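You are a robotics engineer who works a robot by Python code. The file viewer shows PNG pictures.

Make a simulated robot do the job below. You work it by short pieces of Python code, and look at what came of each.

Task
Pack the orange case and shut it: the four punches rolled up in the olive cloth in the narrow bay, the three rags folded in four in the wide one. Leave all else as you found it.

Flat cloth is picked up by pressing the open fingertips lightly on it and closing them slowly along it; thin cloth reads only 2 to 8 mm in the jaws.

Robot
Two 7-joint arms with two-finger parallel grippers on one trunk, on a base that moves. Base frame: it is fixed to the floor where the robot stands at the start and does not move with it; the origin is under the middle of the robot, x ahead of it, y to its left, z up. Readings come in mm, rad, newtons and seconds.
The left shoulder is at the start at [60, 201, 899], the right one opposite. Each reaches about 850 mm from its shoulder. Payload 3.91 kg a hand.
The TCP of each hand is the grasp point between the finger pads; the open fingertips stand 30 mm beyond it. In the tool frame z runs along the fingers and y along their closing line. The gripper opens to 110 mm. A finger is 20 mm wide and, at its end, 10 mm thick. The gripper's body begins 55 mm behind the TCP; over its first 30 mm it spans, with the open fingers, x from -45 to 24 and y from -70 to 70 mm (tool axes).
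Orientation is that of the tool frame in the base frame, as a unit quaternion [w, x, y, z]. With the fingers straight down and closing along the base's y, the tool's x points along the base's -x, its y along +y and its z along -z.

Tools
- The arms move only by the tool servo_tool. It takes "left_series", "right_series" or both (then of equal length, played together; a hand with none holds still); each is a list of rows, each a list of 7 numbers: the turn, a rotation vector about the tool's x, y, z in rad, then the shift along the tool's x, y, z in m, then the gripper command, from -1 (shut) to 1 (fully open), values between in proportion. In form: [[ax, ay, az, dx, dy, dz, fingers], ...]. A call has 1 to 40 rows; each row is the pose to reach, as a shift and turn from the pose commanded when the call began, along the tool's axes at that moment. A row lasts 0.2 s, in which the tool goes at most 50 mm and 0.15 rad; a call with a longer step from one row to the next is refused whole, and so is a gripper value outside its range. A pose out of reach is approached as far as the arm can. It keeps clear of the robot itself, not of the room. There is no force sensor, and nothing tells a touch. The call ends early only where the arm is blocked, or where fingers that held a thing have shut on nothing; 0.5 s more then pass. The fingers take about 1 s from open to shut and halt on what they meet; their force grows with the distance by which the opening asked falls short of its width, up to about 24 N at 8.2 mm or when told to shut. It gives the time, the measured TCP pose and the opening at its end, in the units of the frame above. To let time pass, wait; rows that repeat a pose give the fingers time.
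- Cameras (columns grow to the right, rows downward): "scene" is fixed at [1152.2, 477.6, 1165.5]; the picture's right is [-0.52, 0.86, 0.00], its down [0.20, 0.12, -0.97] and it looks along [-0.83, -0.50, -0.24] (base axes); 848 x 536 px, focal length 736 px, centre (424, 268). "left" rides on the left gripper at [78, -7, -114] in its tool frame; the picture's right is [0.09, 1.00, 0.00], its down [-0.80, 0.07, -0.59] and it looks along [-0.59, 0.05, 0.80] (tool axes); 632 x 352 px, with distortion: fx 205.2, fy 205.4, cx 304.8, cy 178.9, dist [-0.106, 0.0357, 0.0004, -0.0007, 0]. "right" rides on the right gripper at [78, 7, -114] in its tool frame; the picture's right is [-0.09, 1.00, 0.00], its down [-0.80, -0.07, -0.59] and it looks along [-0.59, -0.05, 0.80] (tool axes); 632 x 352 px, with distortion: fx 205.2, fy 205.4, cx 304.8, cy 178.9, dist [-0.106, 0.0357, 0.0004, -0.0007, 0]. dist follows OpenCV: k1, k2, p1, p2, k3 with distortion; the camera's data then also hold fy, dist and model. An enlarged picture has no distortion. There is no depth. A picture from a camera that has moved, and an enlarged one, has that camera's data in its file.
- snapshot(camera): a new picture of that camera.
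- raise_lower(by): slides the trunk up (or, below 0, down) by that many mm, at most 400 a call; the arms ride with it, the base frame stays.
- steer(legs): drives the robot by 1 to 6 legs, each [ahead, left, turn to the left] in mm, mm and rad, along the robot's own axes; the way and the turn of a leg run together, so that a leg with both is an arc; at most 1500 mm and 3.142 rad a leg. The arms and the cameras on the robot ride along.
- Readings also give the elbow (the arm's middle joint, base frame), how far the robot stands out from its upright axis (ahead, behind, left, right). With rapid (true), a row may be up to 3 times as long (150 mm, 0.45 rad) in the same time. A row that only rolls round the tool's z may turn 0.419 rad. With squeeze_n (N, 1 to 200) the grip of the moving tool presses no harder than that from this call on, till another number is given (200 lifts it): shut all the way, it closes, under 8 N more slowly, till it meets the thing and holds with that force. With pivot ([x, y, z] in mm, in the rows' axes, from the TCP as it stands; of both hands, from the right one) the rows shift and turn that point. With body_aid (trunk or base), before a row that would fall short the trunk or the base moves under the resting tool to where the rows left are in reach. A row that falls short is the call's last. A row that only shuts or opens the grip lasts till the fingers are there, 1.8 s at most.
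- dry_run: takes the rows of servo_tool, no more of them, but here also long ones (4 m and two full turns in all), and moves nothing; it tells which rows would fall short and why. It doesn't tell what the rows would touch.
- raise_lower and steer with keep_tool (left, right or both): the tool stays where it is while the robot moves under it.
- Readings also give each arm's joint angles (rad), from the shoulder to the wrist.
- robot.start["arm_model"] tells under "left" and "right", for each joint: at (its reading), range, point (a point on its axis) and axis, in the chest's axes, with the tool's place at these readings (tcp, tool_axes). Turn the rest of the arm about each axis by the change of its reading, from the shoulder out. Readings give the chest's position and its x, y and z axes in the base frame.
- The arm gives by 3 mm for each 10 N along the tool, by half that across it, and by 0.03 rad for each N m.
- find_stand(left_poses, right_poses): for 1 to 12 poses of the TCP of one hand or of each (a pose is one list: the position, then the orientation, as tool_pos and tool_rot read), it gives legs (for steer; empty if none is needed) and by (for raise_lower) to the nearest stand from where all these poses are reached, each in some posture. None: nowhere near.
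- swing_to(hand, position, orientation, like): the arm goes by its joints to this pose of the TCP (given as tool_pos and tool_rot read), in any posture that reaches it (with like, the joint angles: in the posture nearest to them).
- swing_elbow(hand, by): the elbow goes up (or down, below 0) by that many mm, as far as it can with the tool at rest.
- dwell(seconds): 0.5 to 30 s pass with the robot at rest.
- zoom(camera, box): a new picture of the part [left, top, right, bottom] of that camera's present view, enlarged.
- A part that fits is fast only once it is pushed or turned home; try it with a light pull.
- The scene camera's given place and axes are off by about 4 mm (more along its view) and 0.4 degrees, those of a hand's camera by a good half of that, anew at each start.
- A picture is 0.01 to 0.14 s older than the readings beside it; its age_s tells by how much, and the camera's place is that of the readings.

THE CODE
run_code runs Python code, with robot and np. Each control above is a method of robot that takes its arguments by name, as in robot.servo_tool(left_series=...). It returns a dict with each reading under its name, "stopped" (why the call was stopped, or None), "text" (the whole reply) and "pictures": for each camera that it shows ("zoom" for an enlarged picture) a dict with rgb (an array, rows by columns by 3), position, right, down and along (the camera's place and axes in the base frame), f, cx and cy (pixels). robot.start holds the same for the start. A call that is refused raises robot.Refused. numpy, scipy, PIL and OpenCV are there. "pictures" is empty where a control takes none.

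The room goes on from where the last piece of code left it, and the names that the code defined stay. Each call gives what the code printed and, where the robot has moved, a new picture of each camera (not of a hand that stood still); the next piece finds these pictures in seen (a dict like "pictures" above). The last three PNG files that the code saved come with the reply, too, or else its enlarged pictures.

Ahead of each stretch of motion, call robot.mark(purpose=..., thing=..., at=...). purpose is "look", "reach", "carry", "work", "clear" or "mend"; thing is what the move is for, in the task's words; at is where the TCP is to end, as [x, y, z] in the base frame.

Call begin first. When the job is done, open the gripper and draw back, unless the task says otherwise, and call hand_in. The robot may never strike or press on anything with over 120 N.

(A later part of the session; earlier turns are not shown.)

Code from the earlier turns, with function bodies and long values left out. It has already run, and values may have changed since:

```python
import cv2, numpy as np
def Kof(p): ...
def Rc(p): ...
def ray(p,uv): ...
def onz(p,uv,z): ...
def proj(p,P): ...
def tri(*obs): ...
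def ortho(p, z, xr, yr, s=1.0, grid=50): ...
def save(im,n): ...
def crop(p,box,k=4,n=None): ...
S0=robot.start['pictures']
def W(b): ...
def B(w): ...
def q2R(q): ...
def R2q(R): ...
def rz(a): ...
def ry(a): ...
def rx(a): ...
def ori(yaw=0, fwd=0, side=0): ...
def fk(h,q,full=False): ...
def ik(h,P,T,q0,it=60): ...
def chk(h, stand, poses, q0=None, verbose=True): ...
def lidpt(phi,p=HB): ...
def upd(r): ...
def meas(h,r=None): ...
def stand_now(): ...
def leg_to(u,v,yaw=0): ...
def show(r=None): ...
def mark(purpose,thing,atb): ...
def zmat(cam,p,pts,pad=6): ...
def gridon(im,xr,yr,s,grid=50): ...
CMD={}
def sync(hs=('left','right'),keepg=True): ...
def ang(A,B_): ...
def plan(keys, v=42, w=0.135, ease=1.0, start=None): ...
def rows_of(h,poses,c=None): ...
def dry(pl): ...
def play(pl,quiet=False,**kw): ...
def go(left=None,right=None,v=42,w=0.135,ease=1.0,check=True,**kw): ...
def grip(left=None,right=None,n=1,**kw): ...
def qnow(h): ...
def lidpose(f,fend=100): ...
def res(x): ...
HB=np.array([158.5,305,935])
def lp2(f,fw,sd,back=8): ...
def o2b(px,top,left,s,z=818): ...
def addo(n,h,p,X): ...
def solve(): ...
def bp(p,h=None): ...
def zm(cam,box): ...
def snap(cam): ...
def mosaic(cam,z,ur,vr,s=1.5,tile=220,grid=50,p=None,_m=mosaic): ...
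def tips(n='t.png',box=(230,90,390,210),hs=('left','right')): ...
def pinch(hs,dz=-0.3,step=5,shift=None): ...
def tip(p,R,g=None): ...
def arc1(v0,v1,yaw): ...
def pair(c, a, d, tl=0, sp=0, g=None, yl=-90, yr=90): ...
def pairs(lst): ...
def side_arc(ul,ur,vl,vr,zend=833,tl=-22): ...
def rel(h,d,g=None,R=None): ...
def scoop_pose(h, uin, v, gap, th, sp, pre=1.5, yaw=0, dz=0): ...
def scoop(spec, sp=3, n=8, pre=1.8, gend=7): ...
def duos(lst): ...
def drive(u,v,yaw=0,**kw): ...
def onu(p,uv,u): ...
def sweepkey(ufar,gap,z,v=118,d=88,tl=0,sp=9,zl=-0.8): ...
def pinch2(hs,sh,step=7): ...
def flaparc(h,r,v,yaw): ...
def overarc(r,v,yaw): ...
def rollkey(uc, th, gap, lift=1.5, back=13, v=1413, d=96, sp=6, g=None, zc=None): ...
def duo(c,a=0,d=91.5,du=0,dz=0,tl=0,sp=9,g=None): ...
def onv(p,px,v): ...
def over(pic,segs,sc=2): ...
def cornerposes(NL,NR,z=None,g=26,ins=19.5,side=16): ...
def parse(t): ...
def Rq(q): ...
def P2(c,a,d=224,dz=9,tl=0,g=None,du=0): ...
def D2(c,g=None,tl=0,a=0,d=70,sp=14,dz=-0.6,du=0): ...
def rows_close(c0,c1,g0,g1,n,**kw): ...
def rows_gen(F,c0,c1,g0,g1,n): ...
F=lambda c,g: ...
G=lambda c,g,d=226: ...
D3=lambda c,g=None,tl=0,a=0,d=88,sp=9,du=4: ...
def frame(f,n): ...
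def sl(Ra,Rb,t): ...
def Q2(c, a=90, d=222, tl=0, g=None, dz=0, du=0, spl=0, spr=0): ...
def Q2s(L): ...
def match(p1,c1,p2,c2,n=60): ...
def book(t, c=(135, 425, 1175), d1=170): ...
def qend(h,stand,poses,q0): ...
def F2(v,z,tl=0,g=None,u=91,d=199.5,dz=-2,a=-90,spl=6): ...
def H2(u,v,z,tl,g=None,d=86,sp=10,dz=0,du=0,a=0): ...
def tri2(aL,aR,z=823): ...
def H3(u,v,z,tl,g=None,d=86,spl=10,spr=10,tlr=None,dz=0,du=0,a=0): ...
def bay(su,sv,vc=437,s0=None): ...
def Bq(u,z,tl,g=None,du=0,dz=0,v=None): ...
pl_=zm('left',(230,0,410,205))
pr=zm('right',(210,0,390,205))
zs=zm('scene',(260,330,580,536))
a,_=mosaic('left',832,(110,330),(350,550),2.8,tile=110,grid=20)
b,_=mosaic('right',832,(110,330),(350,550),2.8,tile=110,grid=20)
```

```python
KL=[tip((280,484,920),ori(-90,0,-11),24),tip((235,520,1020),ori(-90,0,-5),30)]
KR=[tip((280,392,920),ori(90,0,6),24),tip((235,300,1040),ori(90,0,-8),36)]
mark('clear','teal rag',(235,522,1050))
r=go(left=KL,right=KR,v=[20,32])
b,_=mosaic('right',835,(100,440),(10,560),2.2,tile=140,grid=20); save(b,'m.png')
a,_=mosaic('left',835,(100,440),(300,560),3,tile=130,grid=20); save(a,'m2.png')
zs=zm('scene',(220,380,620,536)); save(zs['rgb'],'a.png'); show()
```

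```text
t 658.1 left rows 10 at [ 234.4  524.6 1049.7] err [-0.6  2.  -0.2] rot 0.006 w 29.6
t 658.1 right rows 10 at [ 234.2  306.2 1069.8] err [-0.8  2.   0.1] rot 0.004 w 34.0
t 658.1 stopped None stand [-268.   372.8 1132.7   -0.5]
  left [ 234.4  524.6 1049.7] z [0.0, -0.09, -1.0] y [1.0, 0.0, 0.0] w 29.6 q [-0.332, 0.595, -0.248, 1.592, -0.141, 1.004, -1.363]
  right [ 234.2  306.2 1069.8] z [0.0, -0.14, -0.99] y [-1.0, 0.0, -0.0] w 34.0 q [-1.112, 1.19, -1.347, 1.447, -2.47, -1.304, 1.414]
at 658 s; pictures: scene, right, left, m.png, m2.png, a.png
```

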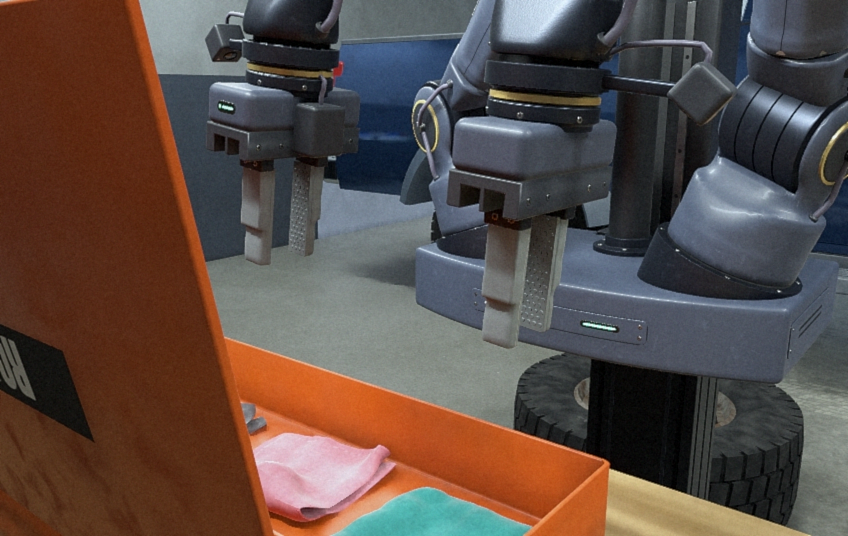

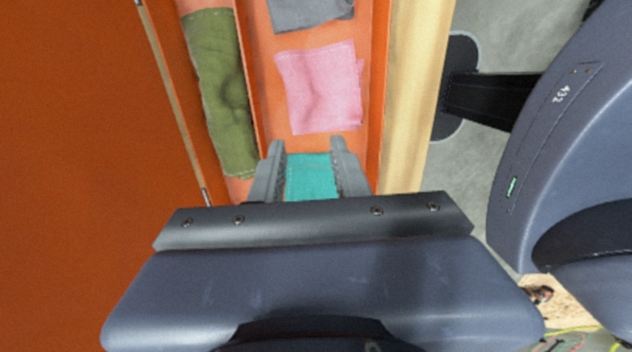

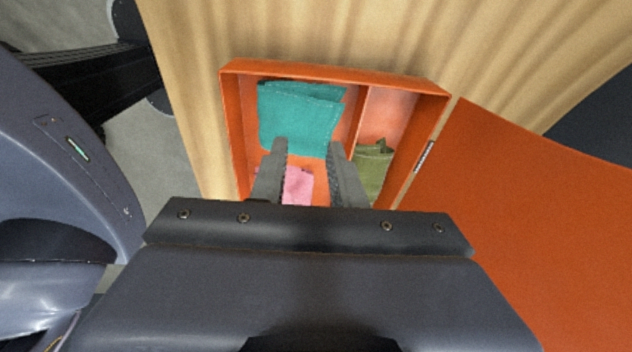

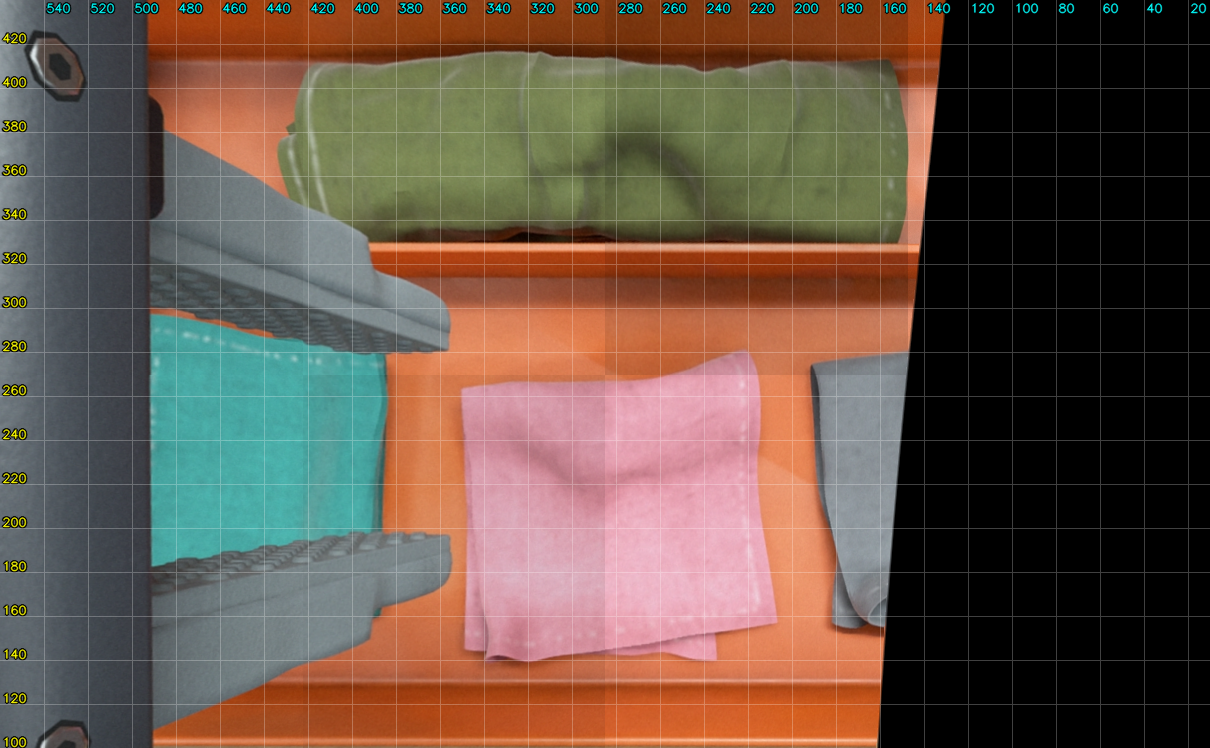

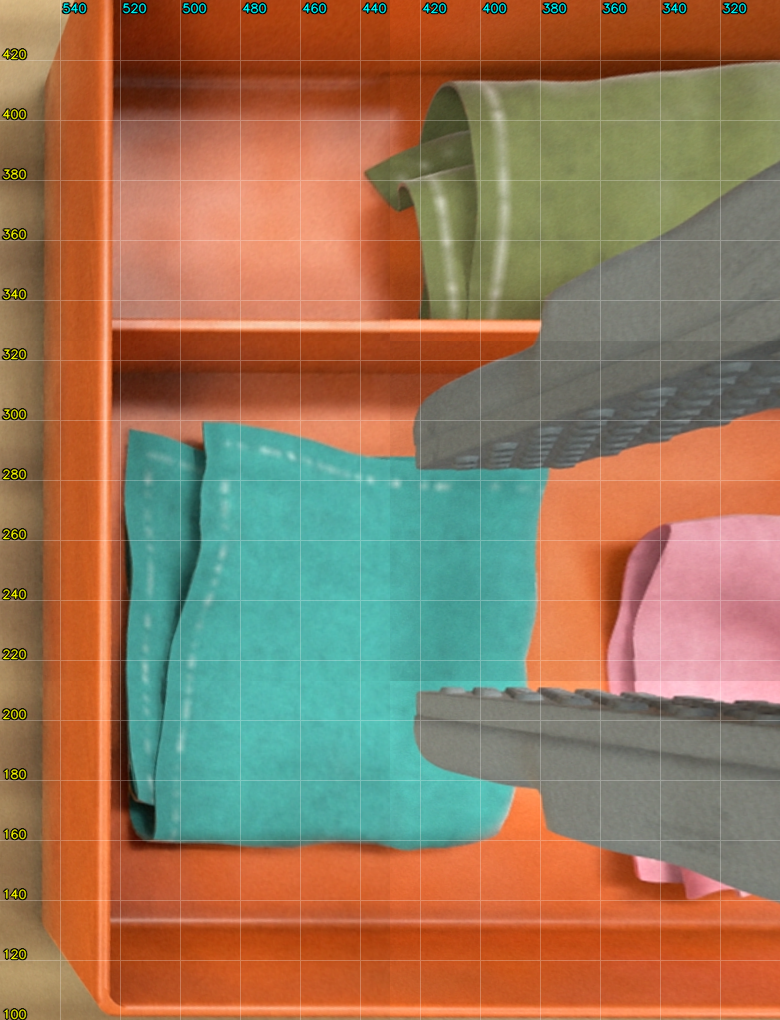

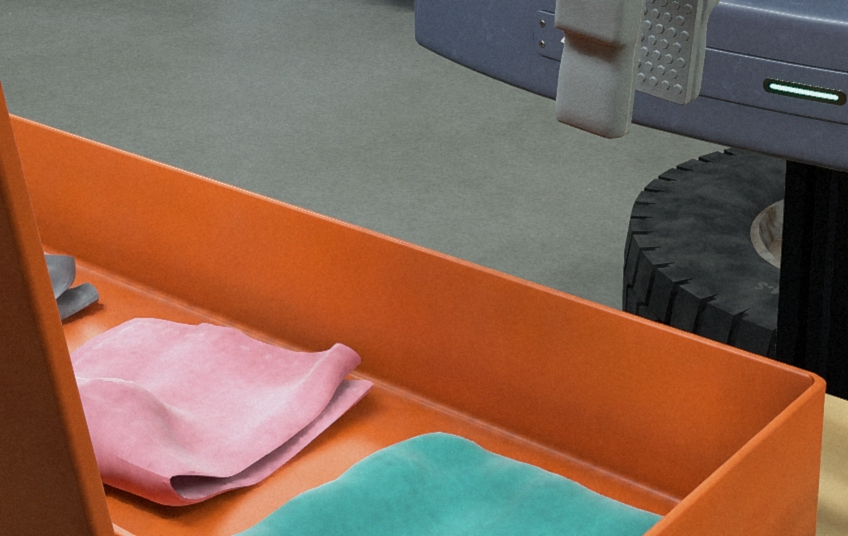

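```python
s0=stand_now()
def closing(sd,fw0=-3):
    Pg,Rg=lp2(102.5,fw0,sd); f=Rg[:,2]
    A=[(np.array([440.,375,1275]),ori(90,5,sd),26),(Pg-100*f,Rg,22),(Pg-50*f,Rg,22),(Pg,Rg,22)]
    C=[lp2(x,fw0+(8-fw0)*(102.5-x)/102.5,sd+(-10-sd)*(102.5-x)/102.5)+(0,) for x in (96,90,80,70,60,50,40,30,20,10,5,0)]
    return A,C
for su,sv,sd in ((-115,575,-20),(-115,520,-12),(-133,600,-22),(-133,520,-15)):
    A,C=closing(sd); off=np.array([s0[0]-su,s0[1]-sv,0])
    K=[(np.array([215.,250,1265]),ori(90,4,-15),30)]+[(P+off,R,g) for P,R,g in A+C]
    print(su,sv,sd,dry(plan({'right':K},v=35))[:300])
print(s0, lidpt(102.5,HB))
```

```text
-115 575 -20 right hand would fall short: row 13, 14 (row 13: joint 5, 6 at its end (1 is at the shoulder); short by 22.0 mm and 0.035 rad; another posture of the arm reaches the last pose; with body_aid the robot looks for a place from which the rows are in reach)
-115 520 -12 right hand would fall short: row 12, 13 (row 12: joint 6 at its end (1 is at the shoulder); short by 35.0 mm and 0.052 rad; another posture of the arm reaches the last pose; with body_aid the robot looks for a place from which the rows are in reach)
-133 600 -22 right hand would fall short: row 13, 14, 15, 16 (row 13: joint 6 at its end (1 is at the shoulder); short by 6.0 mm and 0.0 rad; another posture of the arm reaches the last pose; with body_aid the robot looks for a place from which the rows are in reach)
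-133 520 -15 right hand would fall short: row 12, 13, 14, 15 (row 12: joint 6 at its end (1 is at the shoulder); short by 30.0 mm and 0.035 rad; another posture of the arm reaches the last pose; with body_aid the robot looks for a place from which the rows are in reach)
[-268.   372.8 1132.7   -0.5] [ 523.4  305.  1146.9]
at 658 s; pictures: scene
```

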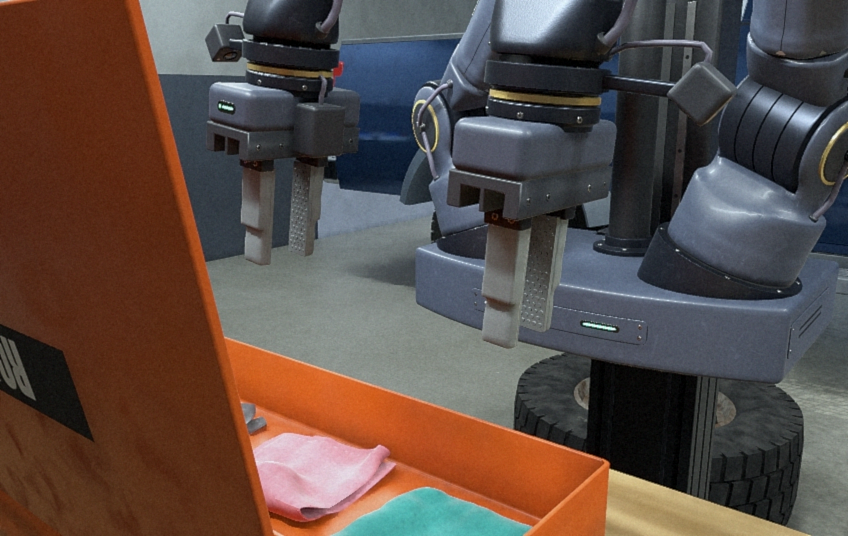

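```python
def closing(sd=-24,fw0=0):
    Pg,Rg=lp2(102.5,fw0,sd)
    A=[(np.array([455.,385,1258]),ori(90,12,sd+3),28),(np.array([514.,344,1234]),ori(90,8,sd-1),24),(np.array([523.,322,1184]),ori(90,fw0+2,sd-1),22),(Pg,Rg,22)]
    C=[lp2(x,fw0+(8-fw0)*(102.5-x)/102.5,sd+(-10-sd)*min(1,(102.5-x)/60))+(0,) for x in (96,90,80,70,60,50,40,30,20,10,5,0)]
    return A,C
for su,sv,sd in ((-115,575,-24),(-115,620,-24),(-133,600,-24),(-133,673,-24),(-120,540,-24)):
    A,C=closing(sd); off=np.array([s0[0]-su,s0[1]-sv,0])
    K=[(np.array([215.,230,1255]),ori(90,8,-18),30)]+[(P+off,R,g) for P,R,g in A+C]
    print(su,sv,sd,dry(plan({'right':K},v=30))[:300])
```

```text
-115 575 -24 every row is in reach
-115 620 -24 every row is in reach
-133 600 -24 every row is in reach
-133 673 -24 every row is in reach
-120 540 -24 every row is in reach
at 658 s; pictures: scene
```

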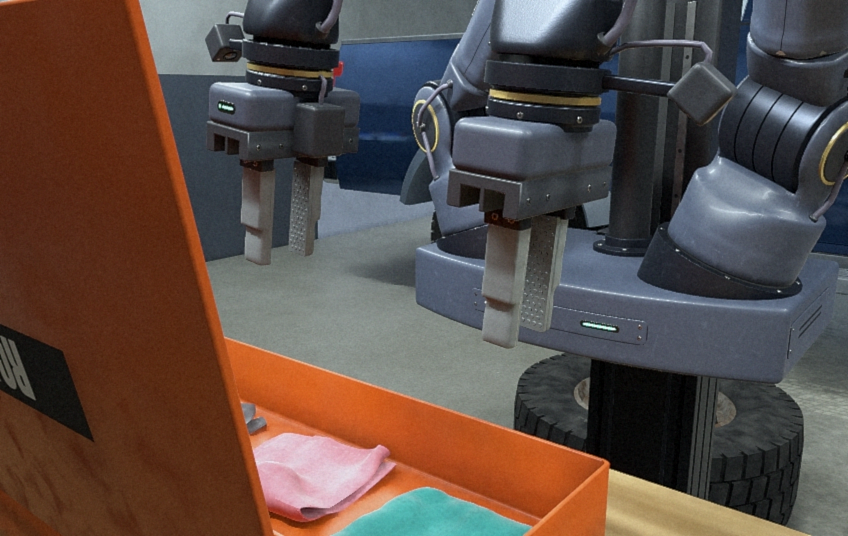

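```python
mark('reach','handle of the orange case',(250,180,1258))
r=go(right=[(np.array([238.,235,1170]),ori(90,5,-15),30),(np.array([250.,180,1258]),ori(90,11,-21),28)],v=38)
b,_=mosaic('right',835,(100,440),(10,380),3,tile=130,grid=20); save(b,'m.png')
```

```text
t 660.2 right rows 8 at [ 249.2  181.7 1258.8] err [-0.8  1.7  0.8] rot 0.008 w 29.2
at 660 s; pictures: scene, right, m.png
```

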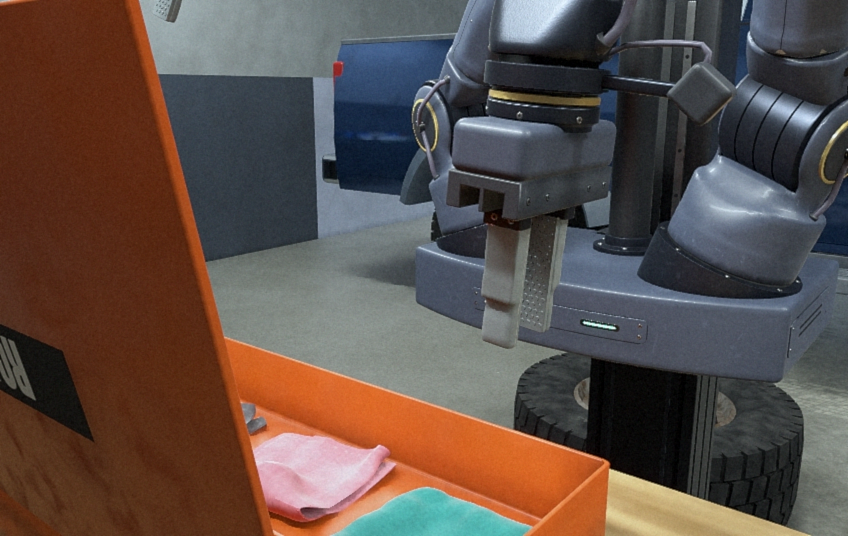

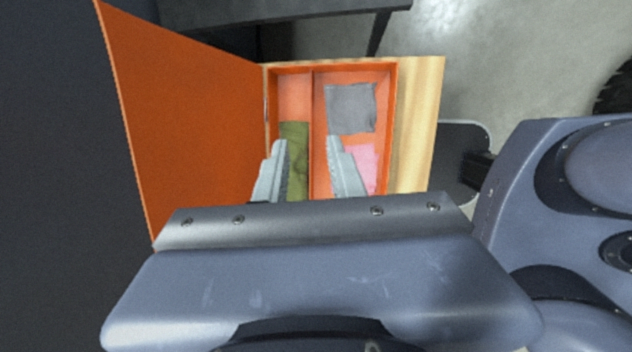

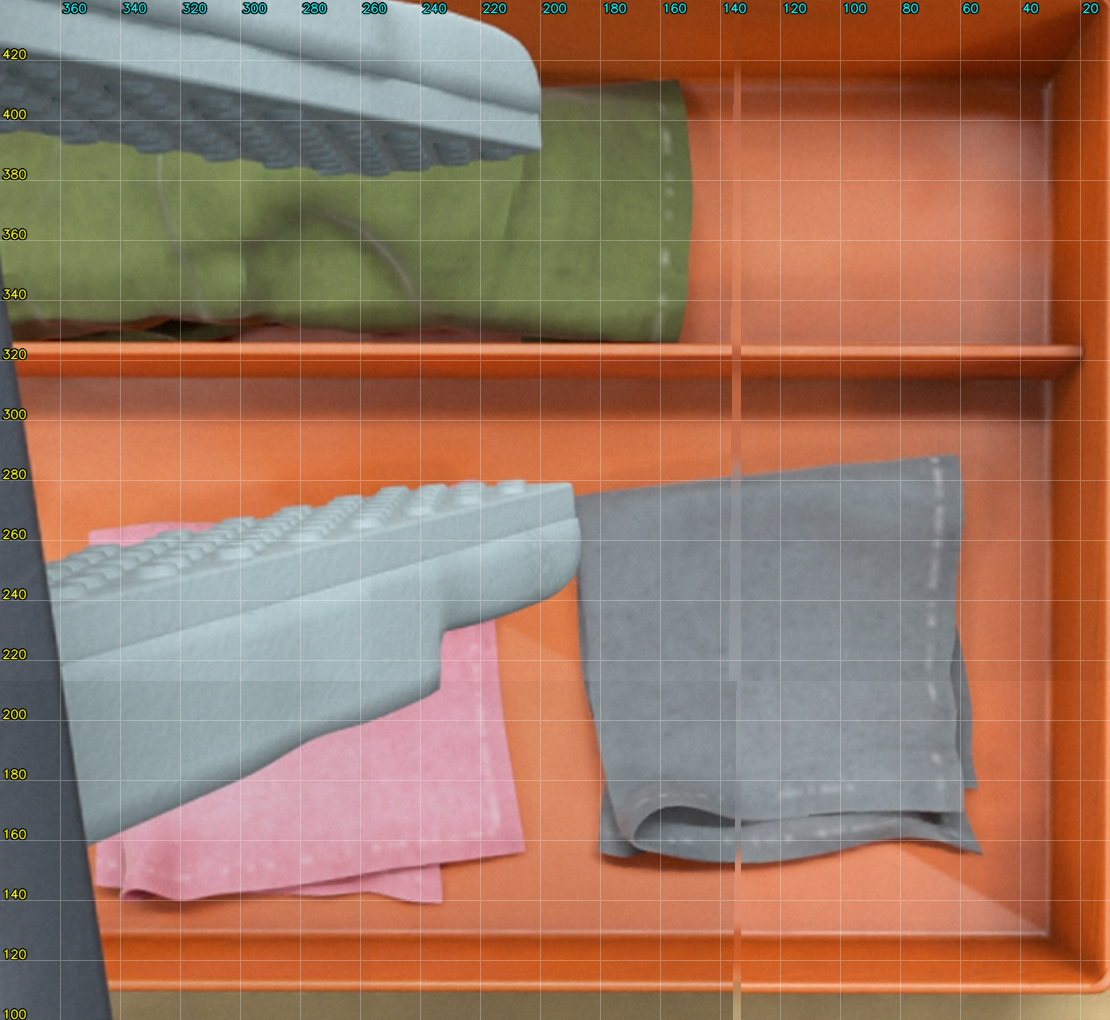

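```python
mark('reach','handle of the orange case',(400,395,1258))
drive(-120,592)
A,C=closing(-24)
t=dry(plan({'right':A+C},v=30)); print(t); assert 'every row' in t
mark('reach','handle of the orange case',A[-1][0])
r=go(right=A[:2],v=[30,22])
zr=zm('right',(220,20,420,205)); save(zr['rgb'],'a.png')
pts=[lidpt(102.5,HB+[0,dv,0]) for dv in (-80,-40,0,40)]
print(proj(zr,pts).round().tolist()); show()
```

```text
t 662.4 stopped None stand [-117.9  600.1 1133.8    0.2]
  left [ 383.9  752.8 1049.5] z [-0.0, -0.09, -1.0] y [1.0, 0.01, -0.0] w 29.6 q [-0.332, 0.599, -0.248, 1.592, -0.141, 1.0, -1.365]
  right [ 399.8  411.1 1258.1] z [0.19, -0.35, -0.92] y [-0.98, -0.08, -0.18] w 29.2 q [-1.103, 1.119, -1.859, 1.262, -2.536, -1.503, 1.091]
every row is in reach
t 665.2 right rows 8 at [ 513.6  343.7 1234.5] err [-0.4 -0.3  0.5] rot 0.002 w 23.2
[[291.0, 49.0], [292.0, 127.0], [293.0, 199.0], [294.0, 266.0]]
t 665.2 stopped None stand [-117.9  600.1 1133.9    0.2]
  left [ 383.6  752.3 1049.8] z [0.0, -0.09, -1.0] y [1.0, 0.01, -0.0] w 29.6 q [-0.332, 0.597, -0.248, 1.593, -0.141, 1.0, -1.363]
  right [ 513.6  343.7 1234.5] z [0.14, -0.42, -0.9] y [-0.99, -0.06, -0.12] w 23.2 q [-0.602, 1.157, -1.719, 0.705, -2.471, -1.613, 1.173]
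at 665 s; pictures: scene, right, left, a.png
```

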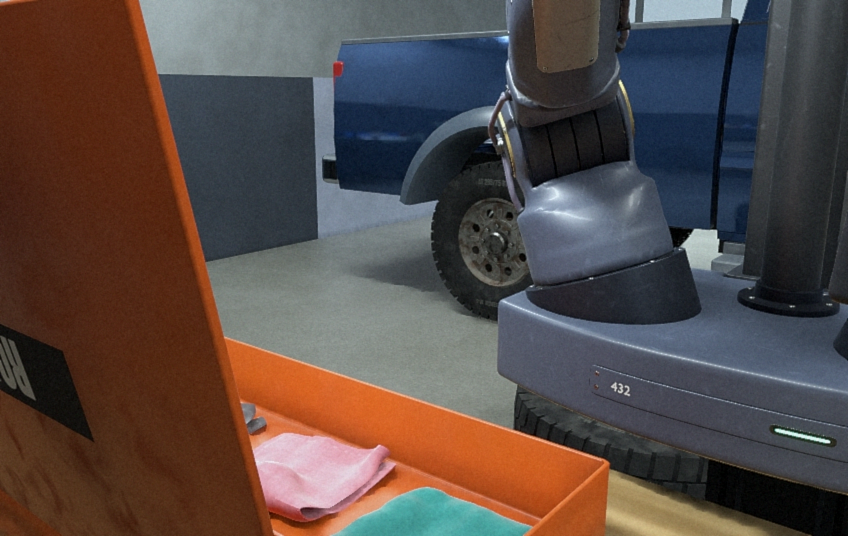

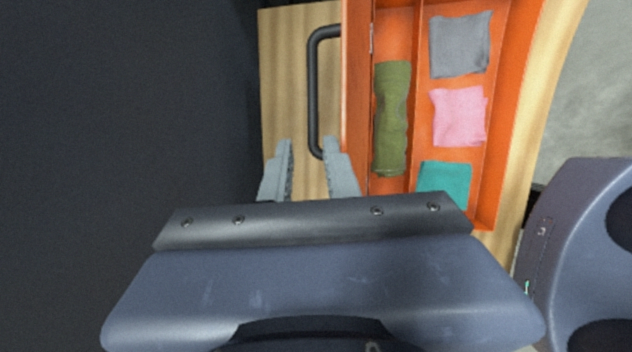

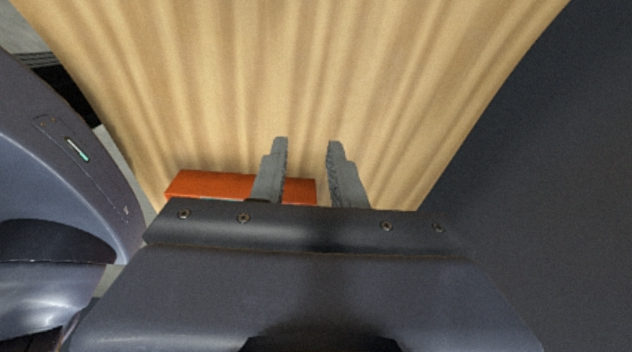

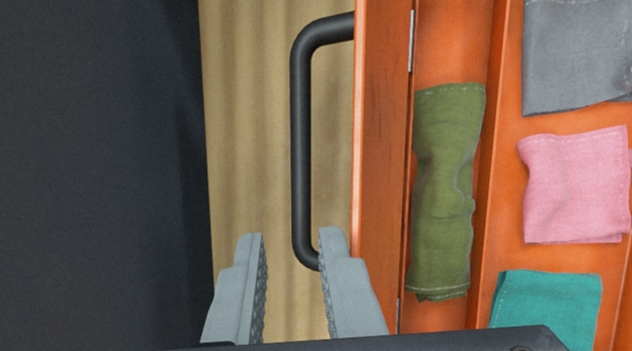

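```python
print('bar',onz(zr,[(301,70),(302,150),(303,230)],1148).round(1).tolist())
print('edge',onz(zr,[(353,50),(352,220),(364,50),(361,220)],1191).round(1).tolist())
from scipy.optimize import minimize_scalar
f0=minimize_scalar(lambda f: abs(np.interp(150,*proj(zr,[lidpt(f,HB+[0,dv,0]) for dv in (-80,40)])[:,::-1].T)-302),bounds=(95,108),method='bounded').x
print(f0,lidpt(f0,HB))
def closing2(f0,sd=-24,fw0=-3,back=11):
    Pg,Rg=lp2(f0,fw0,sd,back)
    A=[(Pg+[-1.5,17,40],ori(90,2,sd-1),20),(Pg+[0,7,16],ori(90,fw0+1,sd),19),(Pg,Rg,19)]
    C=[lp2(x,fw0+(8-fw0)*(f0-x)/f0,sd+(-12-sd)*min(1,(f0-x)/60),back)+(0,) for x in (96,90,80,70,60,50,40,30,20,10,5,0)]
    return A,C
A,C=closing2(f0); print(dry(plan({'right':A+C},v=20)))
```

```text
bar [[517.8, 236.4, 1148.0], [517.6, 277.9, 1148.0], [517.4, 323.1, 1148.0]]
edge [[490.1, 246.9, 1191.0], [489.1, 318.6, 1191.0], [485.4, 247.3, 1191.0], [484.9, 318.6, 1191.0]]
101.14927653596445 [ 517.5  305.  1149.1]
every row is in reach
at 665 s; pictures: scene
```

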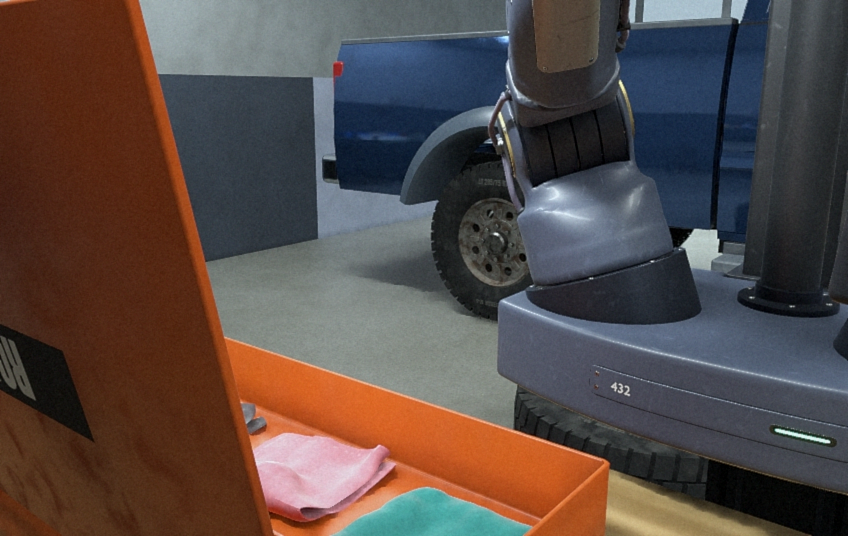

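```python
A,C=closing2(f0+0.25)
mark('reach','handle of the orange case',A[-1][0])
r=go(right=A[:1],v=14)
zr=zm('right',(250,60,380,205)); save(zr['rgb'],'a.png')
pts=[lidpt(f0+0.25,HB+[0,dv,0]) for dv in (-40,-20,0,20)]
print(proj(zr,pts).round().tolist())
P,T=meas('right'); print(proj(zr,[P+30*T[:,2]+10*T[:,0]+s_*10*T[:,1] for s_ in (-1,0,1)]).round().tolist())
```

```text
t 666.8 right rows 5 at [ 517.1  329.1 1202.9] err [-0.5  2.6  4.1] rot 0.004 w 19.6
[[287.0, 76.0], [290.0, 132.0], [293.0, 185.0], [296.0, 236.0]]
[[259.0, 194.0], [290.0, 192.0], [320.0, 189.0]]
at 667 s; pictures: scene, right, a.png
```

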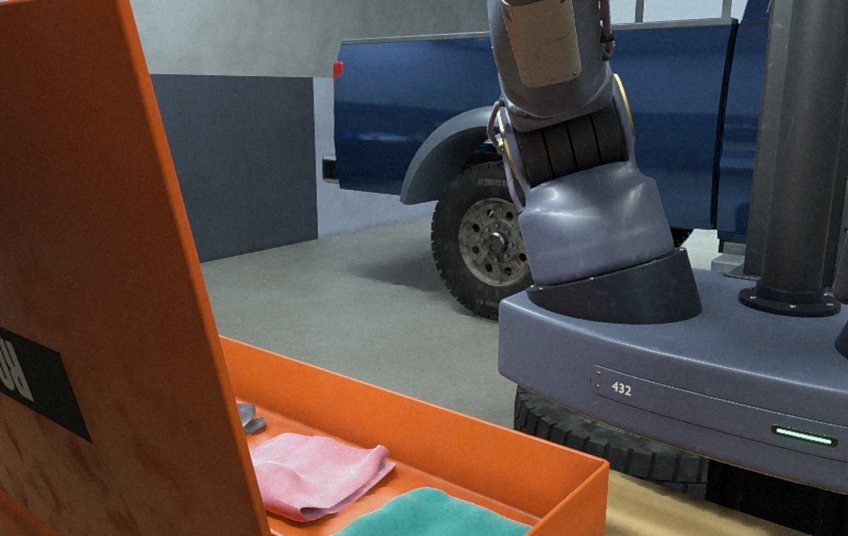

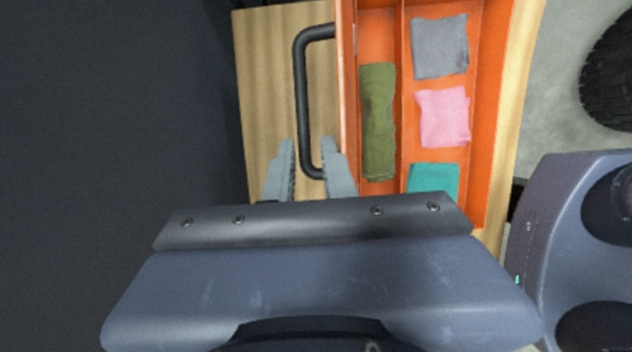

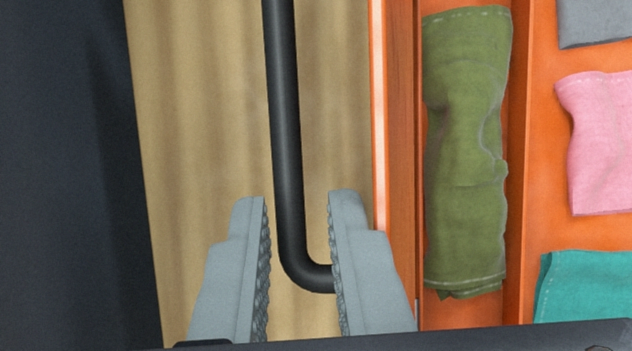

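```python
P,T=meas('right')
def ontool(pic,pts,x=10):
    o=np.array(pic['position']); out=[]
    for q in pts:
        d=ray(pic,q)[0]; t=(x-(o-P)@T[:,0])/(d@T[:,0]); out.append(((o+t*d-P)@T).round(1).tolist())
    return out
print(ontool(zr,[(330,191),(360,193),(369,229),(386,233),(400,280),(416,331),(335,230),(347,335)]))
print('edge',onz(zr,[(369,20),(374,200)],1191).round(1).tolist(),'bar',onz(zr,[(278,20),(288,200)],1148.5).round(1).tolist())
for fw in (-5,-7,-9):
    A,C=closing2(f0+0.25,-26,fw,14)
    print(fw,dry(plan({'right':[(P+[5,0,2],T,20)]+A[1:]+C},v=20))[:200])
```

```text
[[10.0, 13.2, 28.0], [10.0, 22.5, 24.8], [10.0, 22.3, 1.6], [10.0, 26.5, -1.2], [10.0, 26.3, -23.4], [10.0, 26.2, -41.5], [10.0, 12.9, 2.5], [10.0, 12.1, -41.4]]
edge [[491.8, 261.5, 1191.0], [491.8, 311.6, 1191.0]] bar [[520.5, 245.4, 1148.5], [520.9, 310.5, 1148.5]]
-5 every row is in reach
-7 every row is in reach
-9 every row is in reach
at 667 s; pictures: scene
```

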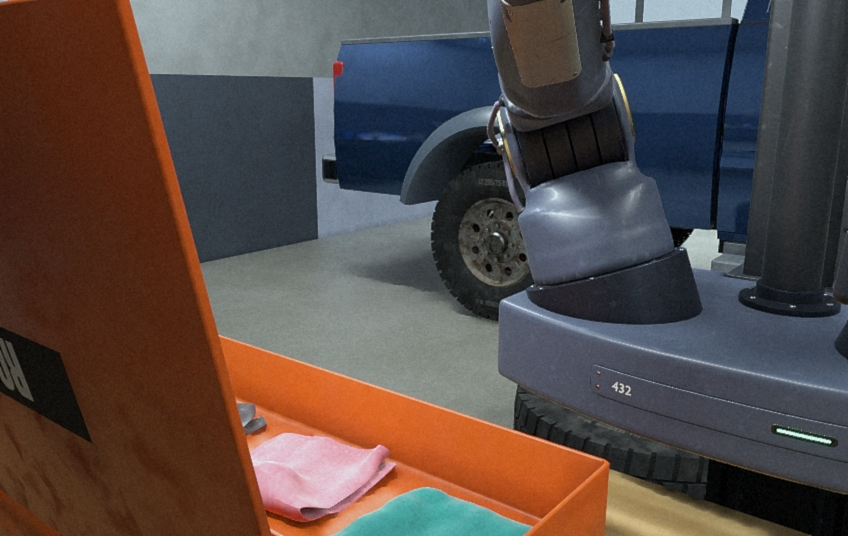

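```python
A,C=closing2(f0+0.4,-25,-6,12)
Pg,Rg,_=A[-1]; f=Rg[:,2]
K=[(np.array([524.5,329,1204.]),ori(90,-2,-25),20),(Pg-28*f,Rg,20),(Pg,Rg,20)]
print(Pg,Pg-28*f)
mark('reach','handle of the orange case',Pg)
r=go(right=K[:2],v=[5,8],w=0.05)
zr=zm('right',(250,60,380,205)); save(zr['rgb'],'a.png')
e=meas('right')[0]-CMD['right'][0]
if abs(e[2])<2: r=go(right=K[2:],v=8); save(zm('right',(250,60,380,205))['rgb'],'b.png')
```

```text
[ 520.5  310.  1159.3] [ 523.4  321.8 1184.5]
t 668.6 right rows 7 at [ 522.7  321.  1184.7] err [-0.7 -0.8  0.2] rot 0.004 w 20.2
t 670.0 right rows 6 at [ 519.5  309.  1159.5] err [-1.  -1.   0.2] rot 0.003 w 20.2
at 670 s; pictures: scene, right, a.png, b.png
```

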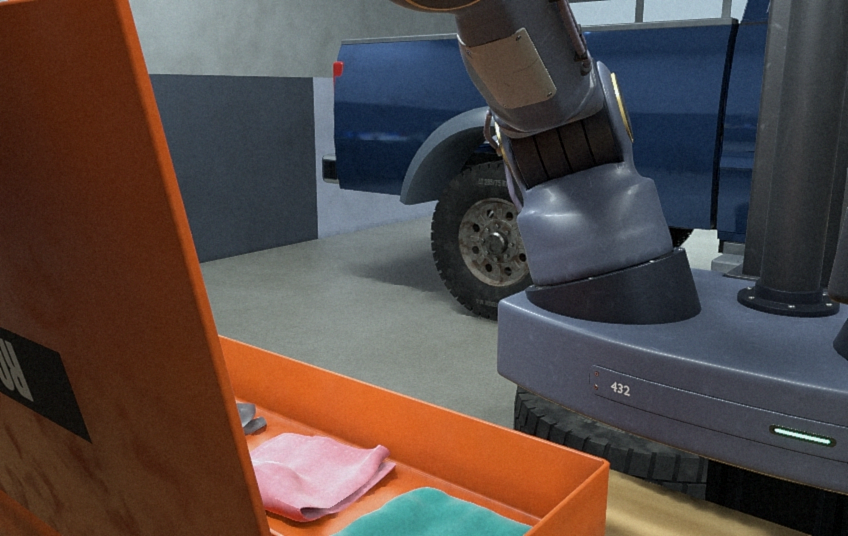

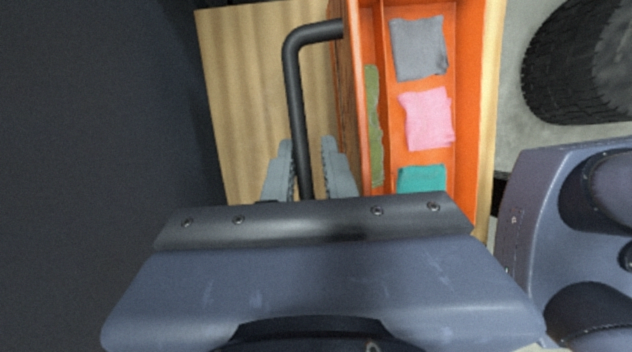

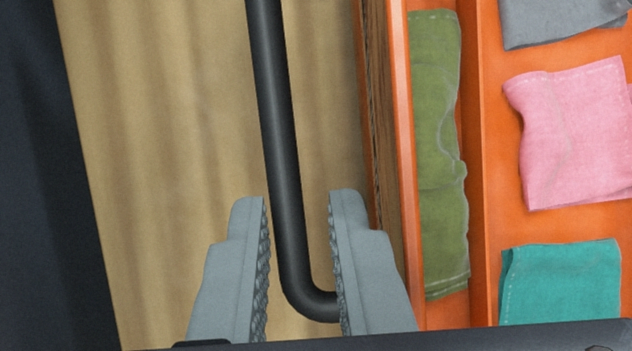

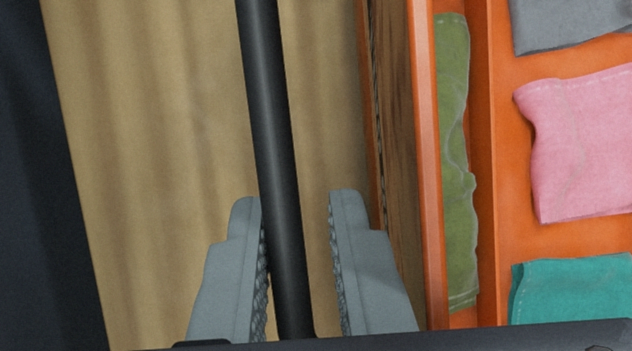

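```python
off=np.array([1.8,0,0])
r=play({'right':[(Pg+off*0.6,Rg,12),(Pg+off,Rg,0)]})
C2=[(P_+off,R_,0) for P_,R_,_ in C]
mark('work','lid of the orange case',C2[-1][0])
r=go(right=C2[:-1],v=[12,22,30,34,34,34,34,32,26,20,10])
zs=zm('scene',(80,250,680,536)); save(zs['rgb'],'a.png'); show()
```

```text
t 670.7 right rows 2 at [ 522.2  309.8 1160. ] err [-0.1 -0.3  0.7] rot 0.012 w 12.0
t 675.4 right rows 21 at [161.8 309.4 968.4] err [-1.5  1.9 -1.4] rot 0.018 w 11.9
t 675.4 stopped None stand [-117.8  600.2 1133.7    0.2]
  left [ 383.8  752.7 1049.7] z [-0.0, -0.09, -1.0] y [1.0, 0.01, -0.0] w 29.6 q [-0.332, 0.599, -0.248, 1.592, -0.141, 1.002, -1.363]
  right [161.8 309.4 968.4] z [0.12, -0.2, -0.97] y [-0.99, -0.01, -0.12] w 11.9 q [-1.031, 0.822, -1.51, 2.524, -2.047, -0.387, 0.248]
at 675 s; pictures: scene, right, a.png
```

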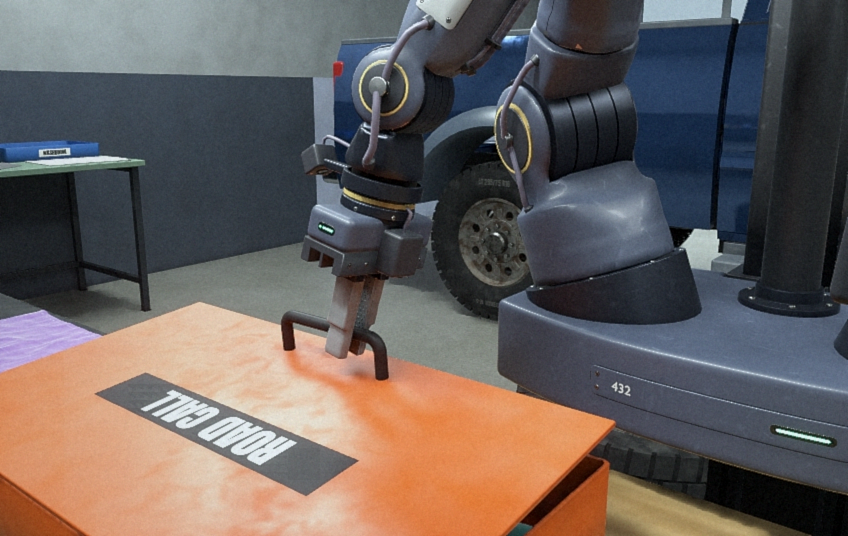

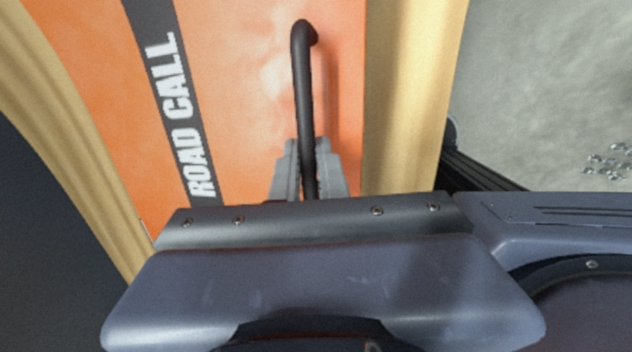

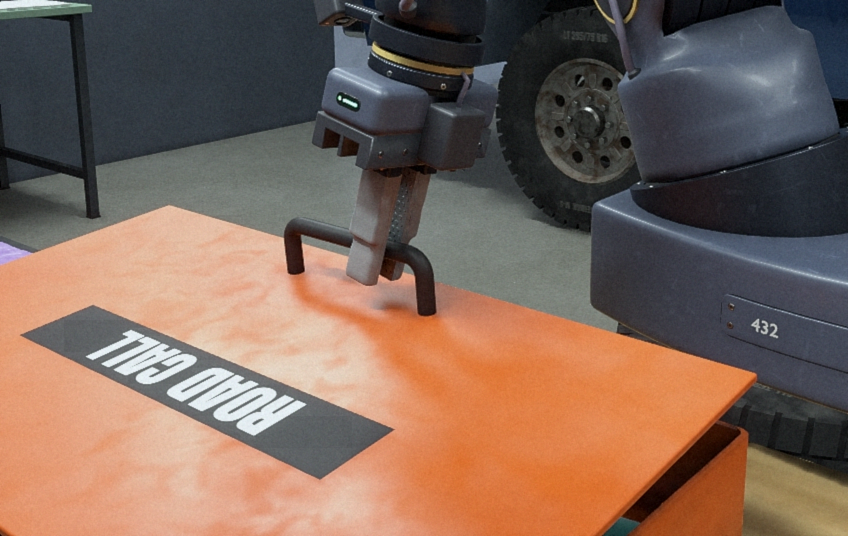

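```python
r=go(right=C2[-1:],v=6)
zs=zm('scene',(480,400,680,536))
s=snap('scene'); 
save(np.vstack([S0['scene']['rgb'][280:],s['rgb'][280:]]),'c.png'); save(zs['rgb'],'a.png'); show()
```

```text
t 676.9 right rows 6 at [157.3 309.4 945.9] err [-1.4  1.9 -0.7] rot 0.020 w 12.0
t 676.9 stopped None stand [-117.9  600.1 1133.7    0.2]
  left [ 383.8  752.6 1049.7] z [-0.0, -0.09, -1.0] y [1.0, 0.01, -0.0] w 29.6 q [-0.332, 0.599, -0.248, 1.592, -0.141, 1.002, -1.365]
  right [157.3 309.4 945.9] z [0.13, -0.2, -0.97] y [-0.99, -0.01, -0.13] w 12.0 q [-0.836, 0.663, -1.244, 2.553, -1.861, -0.138, 0.054]
at 677 s; pictures: scene, right, c.png, a.png
```

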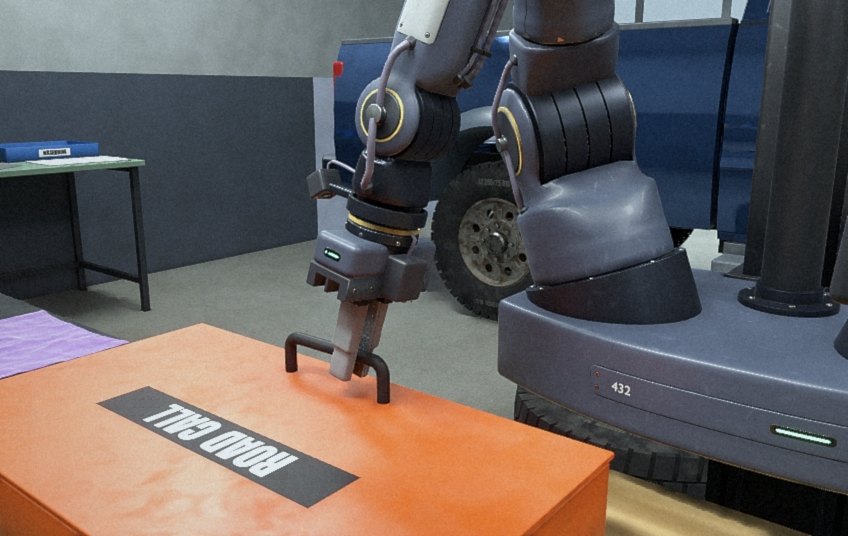

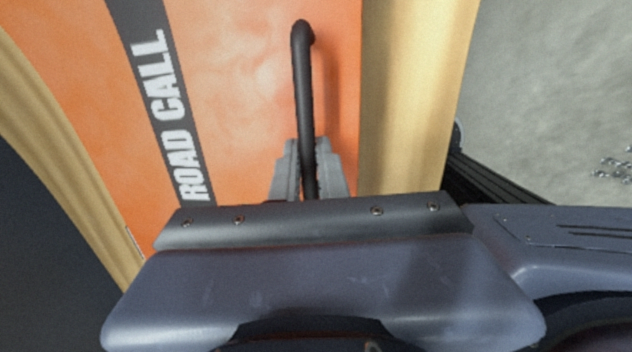

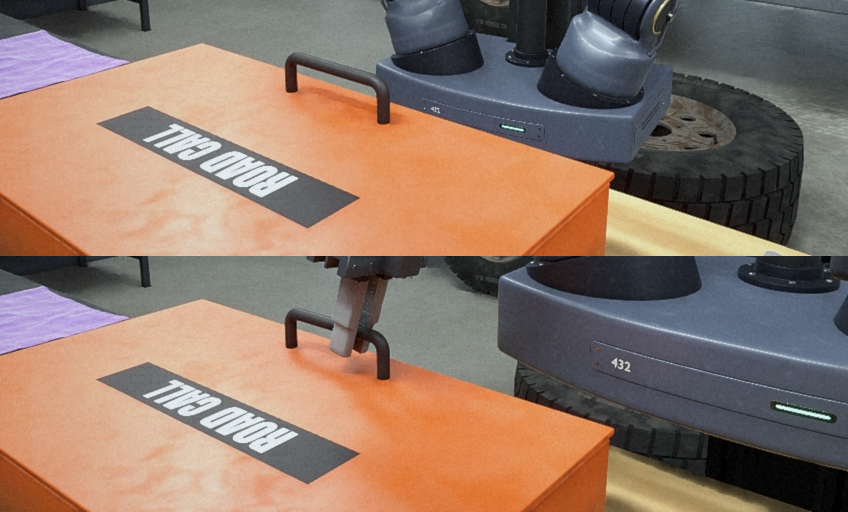

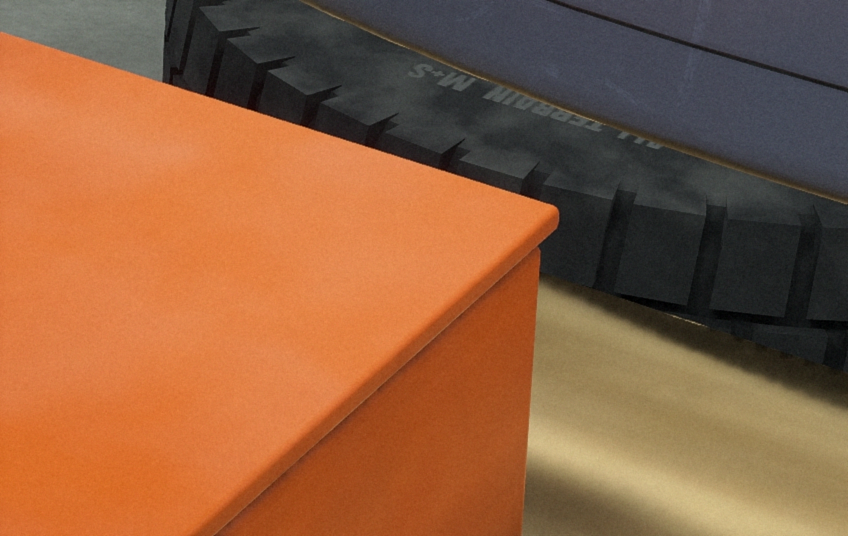

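```python
P_,R_,_=CMD['right']
K=[(P_-25*R_[:,2],R_,44),(P_+[5,15,90],R_,60),(P_+[25,10,170],ori(90,5,-8),80)]
mark('clear','lid of the orange case',K[-1][0])
t=dry(plan({'right':K},v=30)); print(t); assert 'every row' in t
r=play({'right':[(P_-1.5*R_[:,2],R_,22),(P_-3*R_[:,2],R_,34)]})
r=go(right=K,v=[14,30,34],check=False)
s=snap('scene'); 
save(np.vstack([S0['scene']['rgb'][280:],s['rgb'][280:]]),'c.png')
zs=zm('scene',(480,400,680,536)); save(zs['rgb'],'a.png'); show()
```

```text
every row is in reach
t 678.4 right rows 2 at [157.6 308.5 948.7] err [-0.6  0.4 -0.8] rot 0.005 w 34.0
t 681.1 right rows 9 at [ 183.1  317.6 1116.1] err [-0.5  0.1 -0.5] rot 0.004 w 81.0
t 681.1 stopped None stand [-117.9  600.1 1134.     0.2]
  left [ 383.5  752.4 1049.9] z [-0.0, -0.09, -1.0] y [1.0, 0.01, -0.0] w 29.6 q [-0.33, 0.6, -0.246, 1.59, -0.141, 1.0, -1.365]
  right [ 183.1  317.6 1116.1] z [0.09, -0.14, -0.99] y [-1.0, -0.01, -0.09] w 81.0 q [-1.379, 1.002, -2.122, 2.215, -2.534, -1.134, 0.576]
at 681 s; pictures: scene, right, c.png, a.png
```

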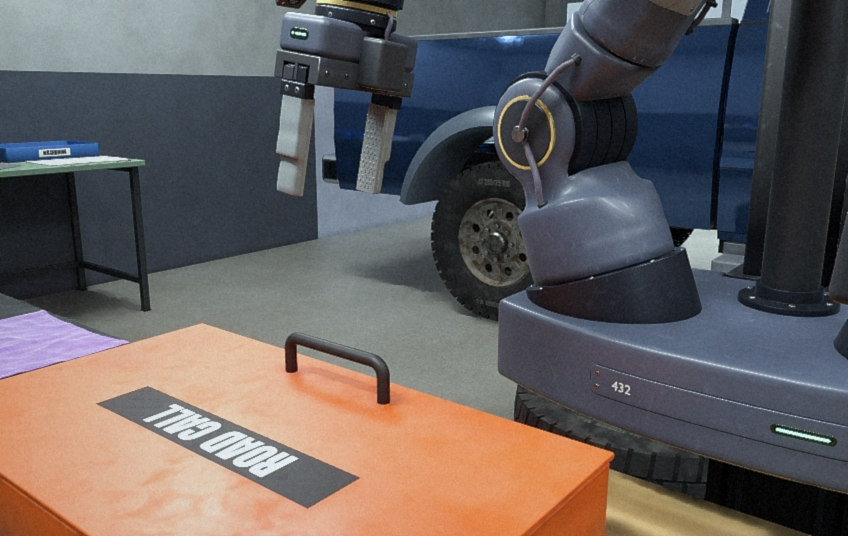

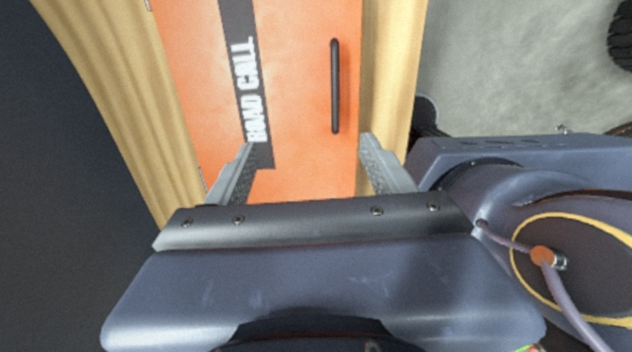

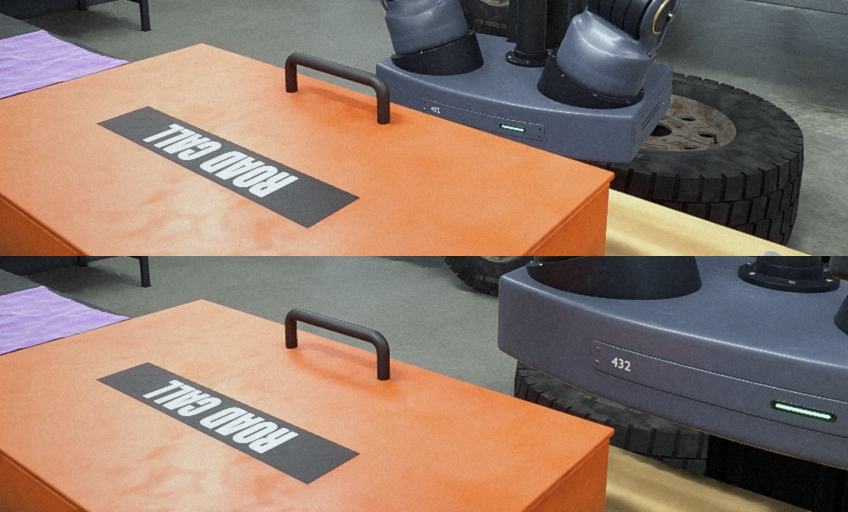

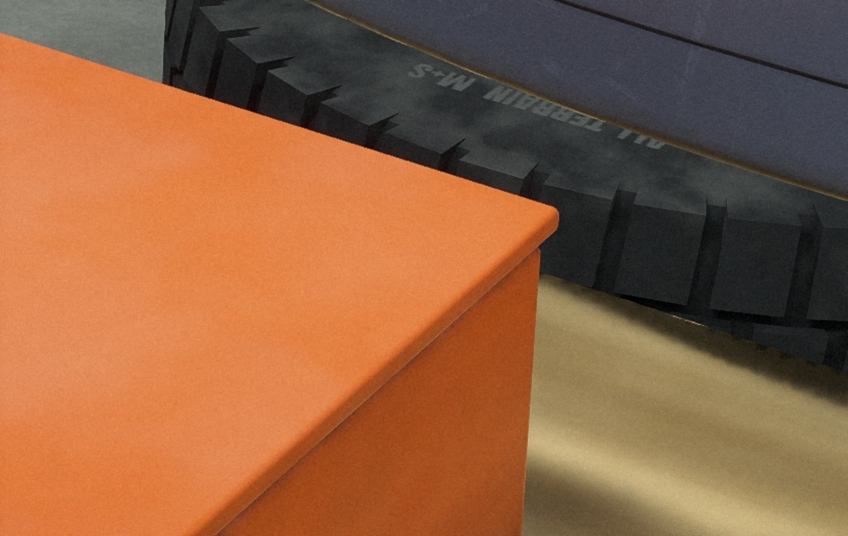

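Request:
hand_in()

```text
Handed in.
```

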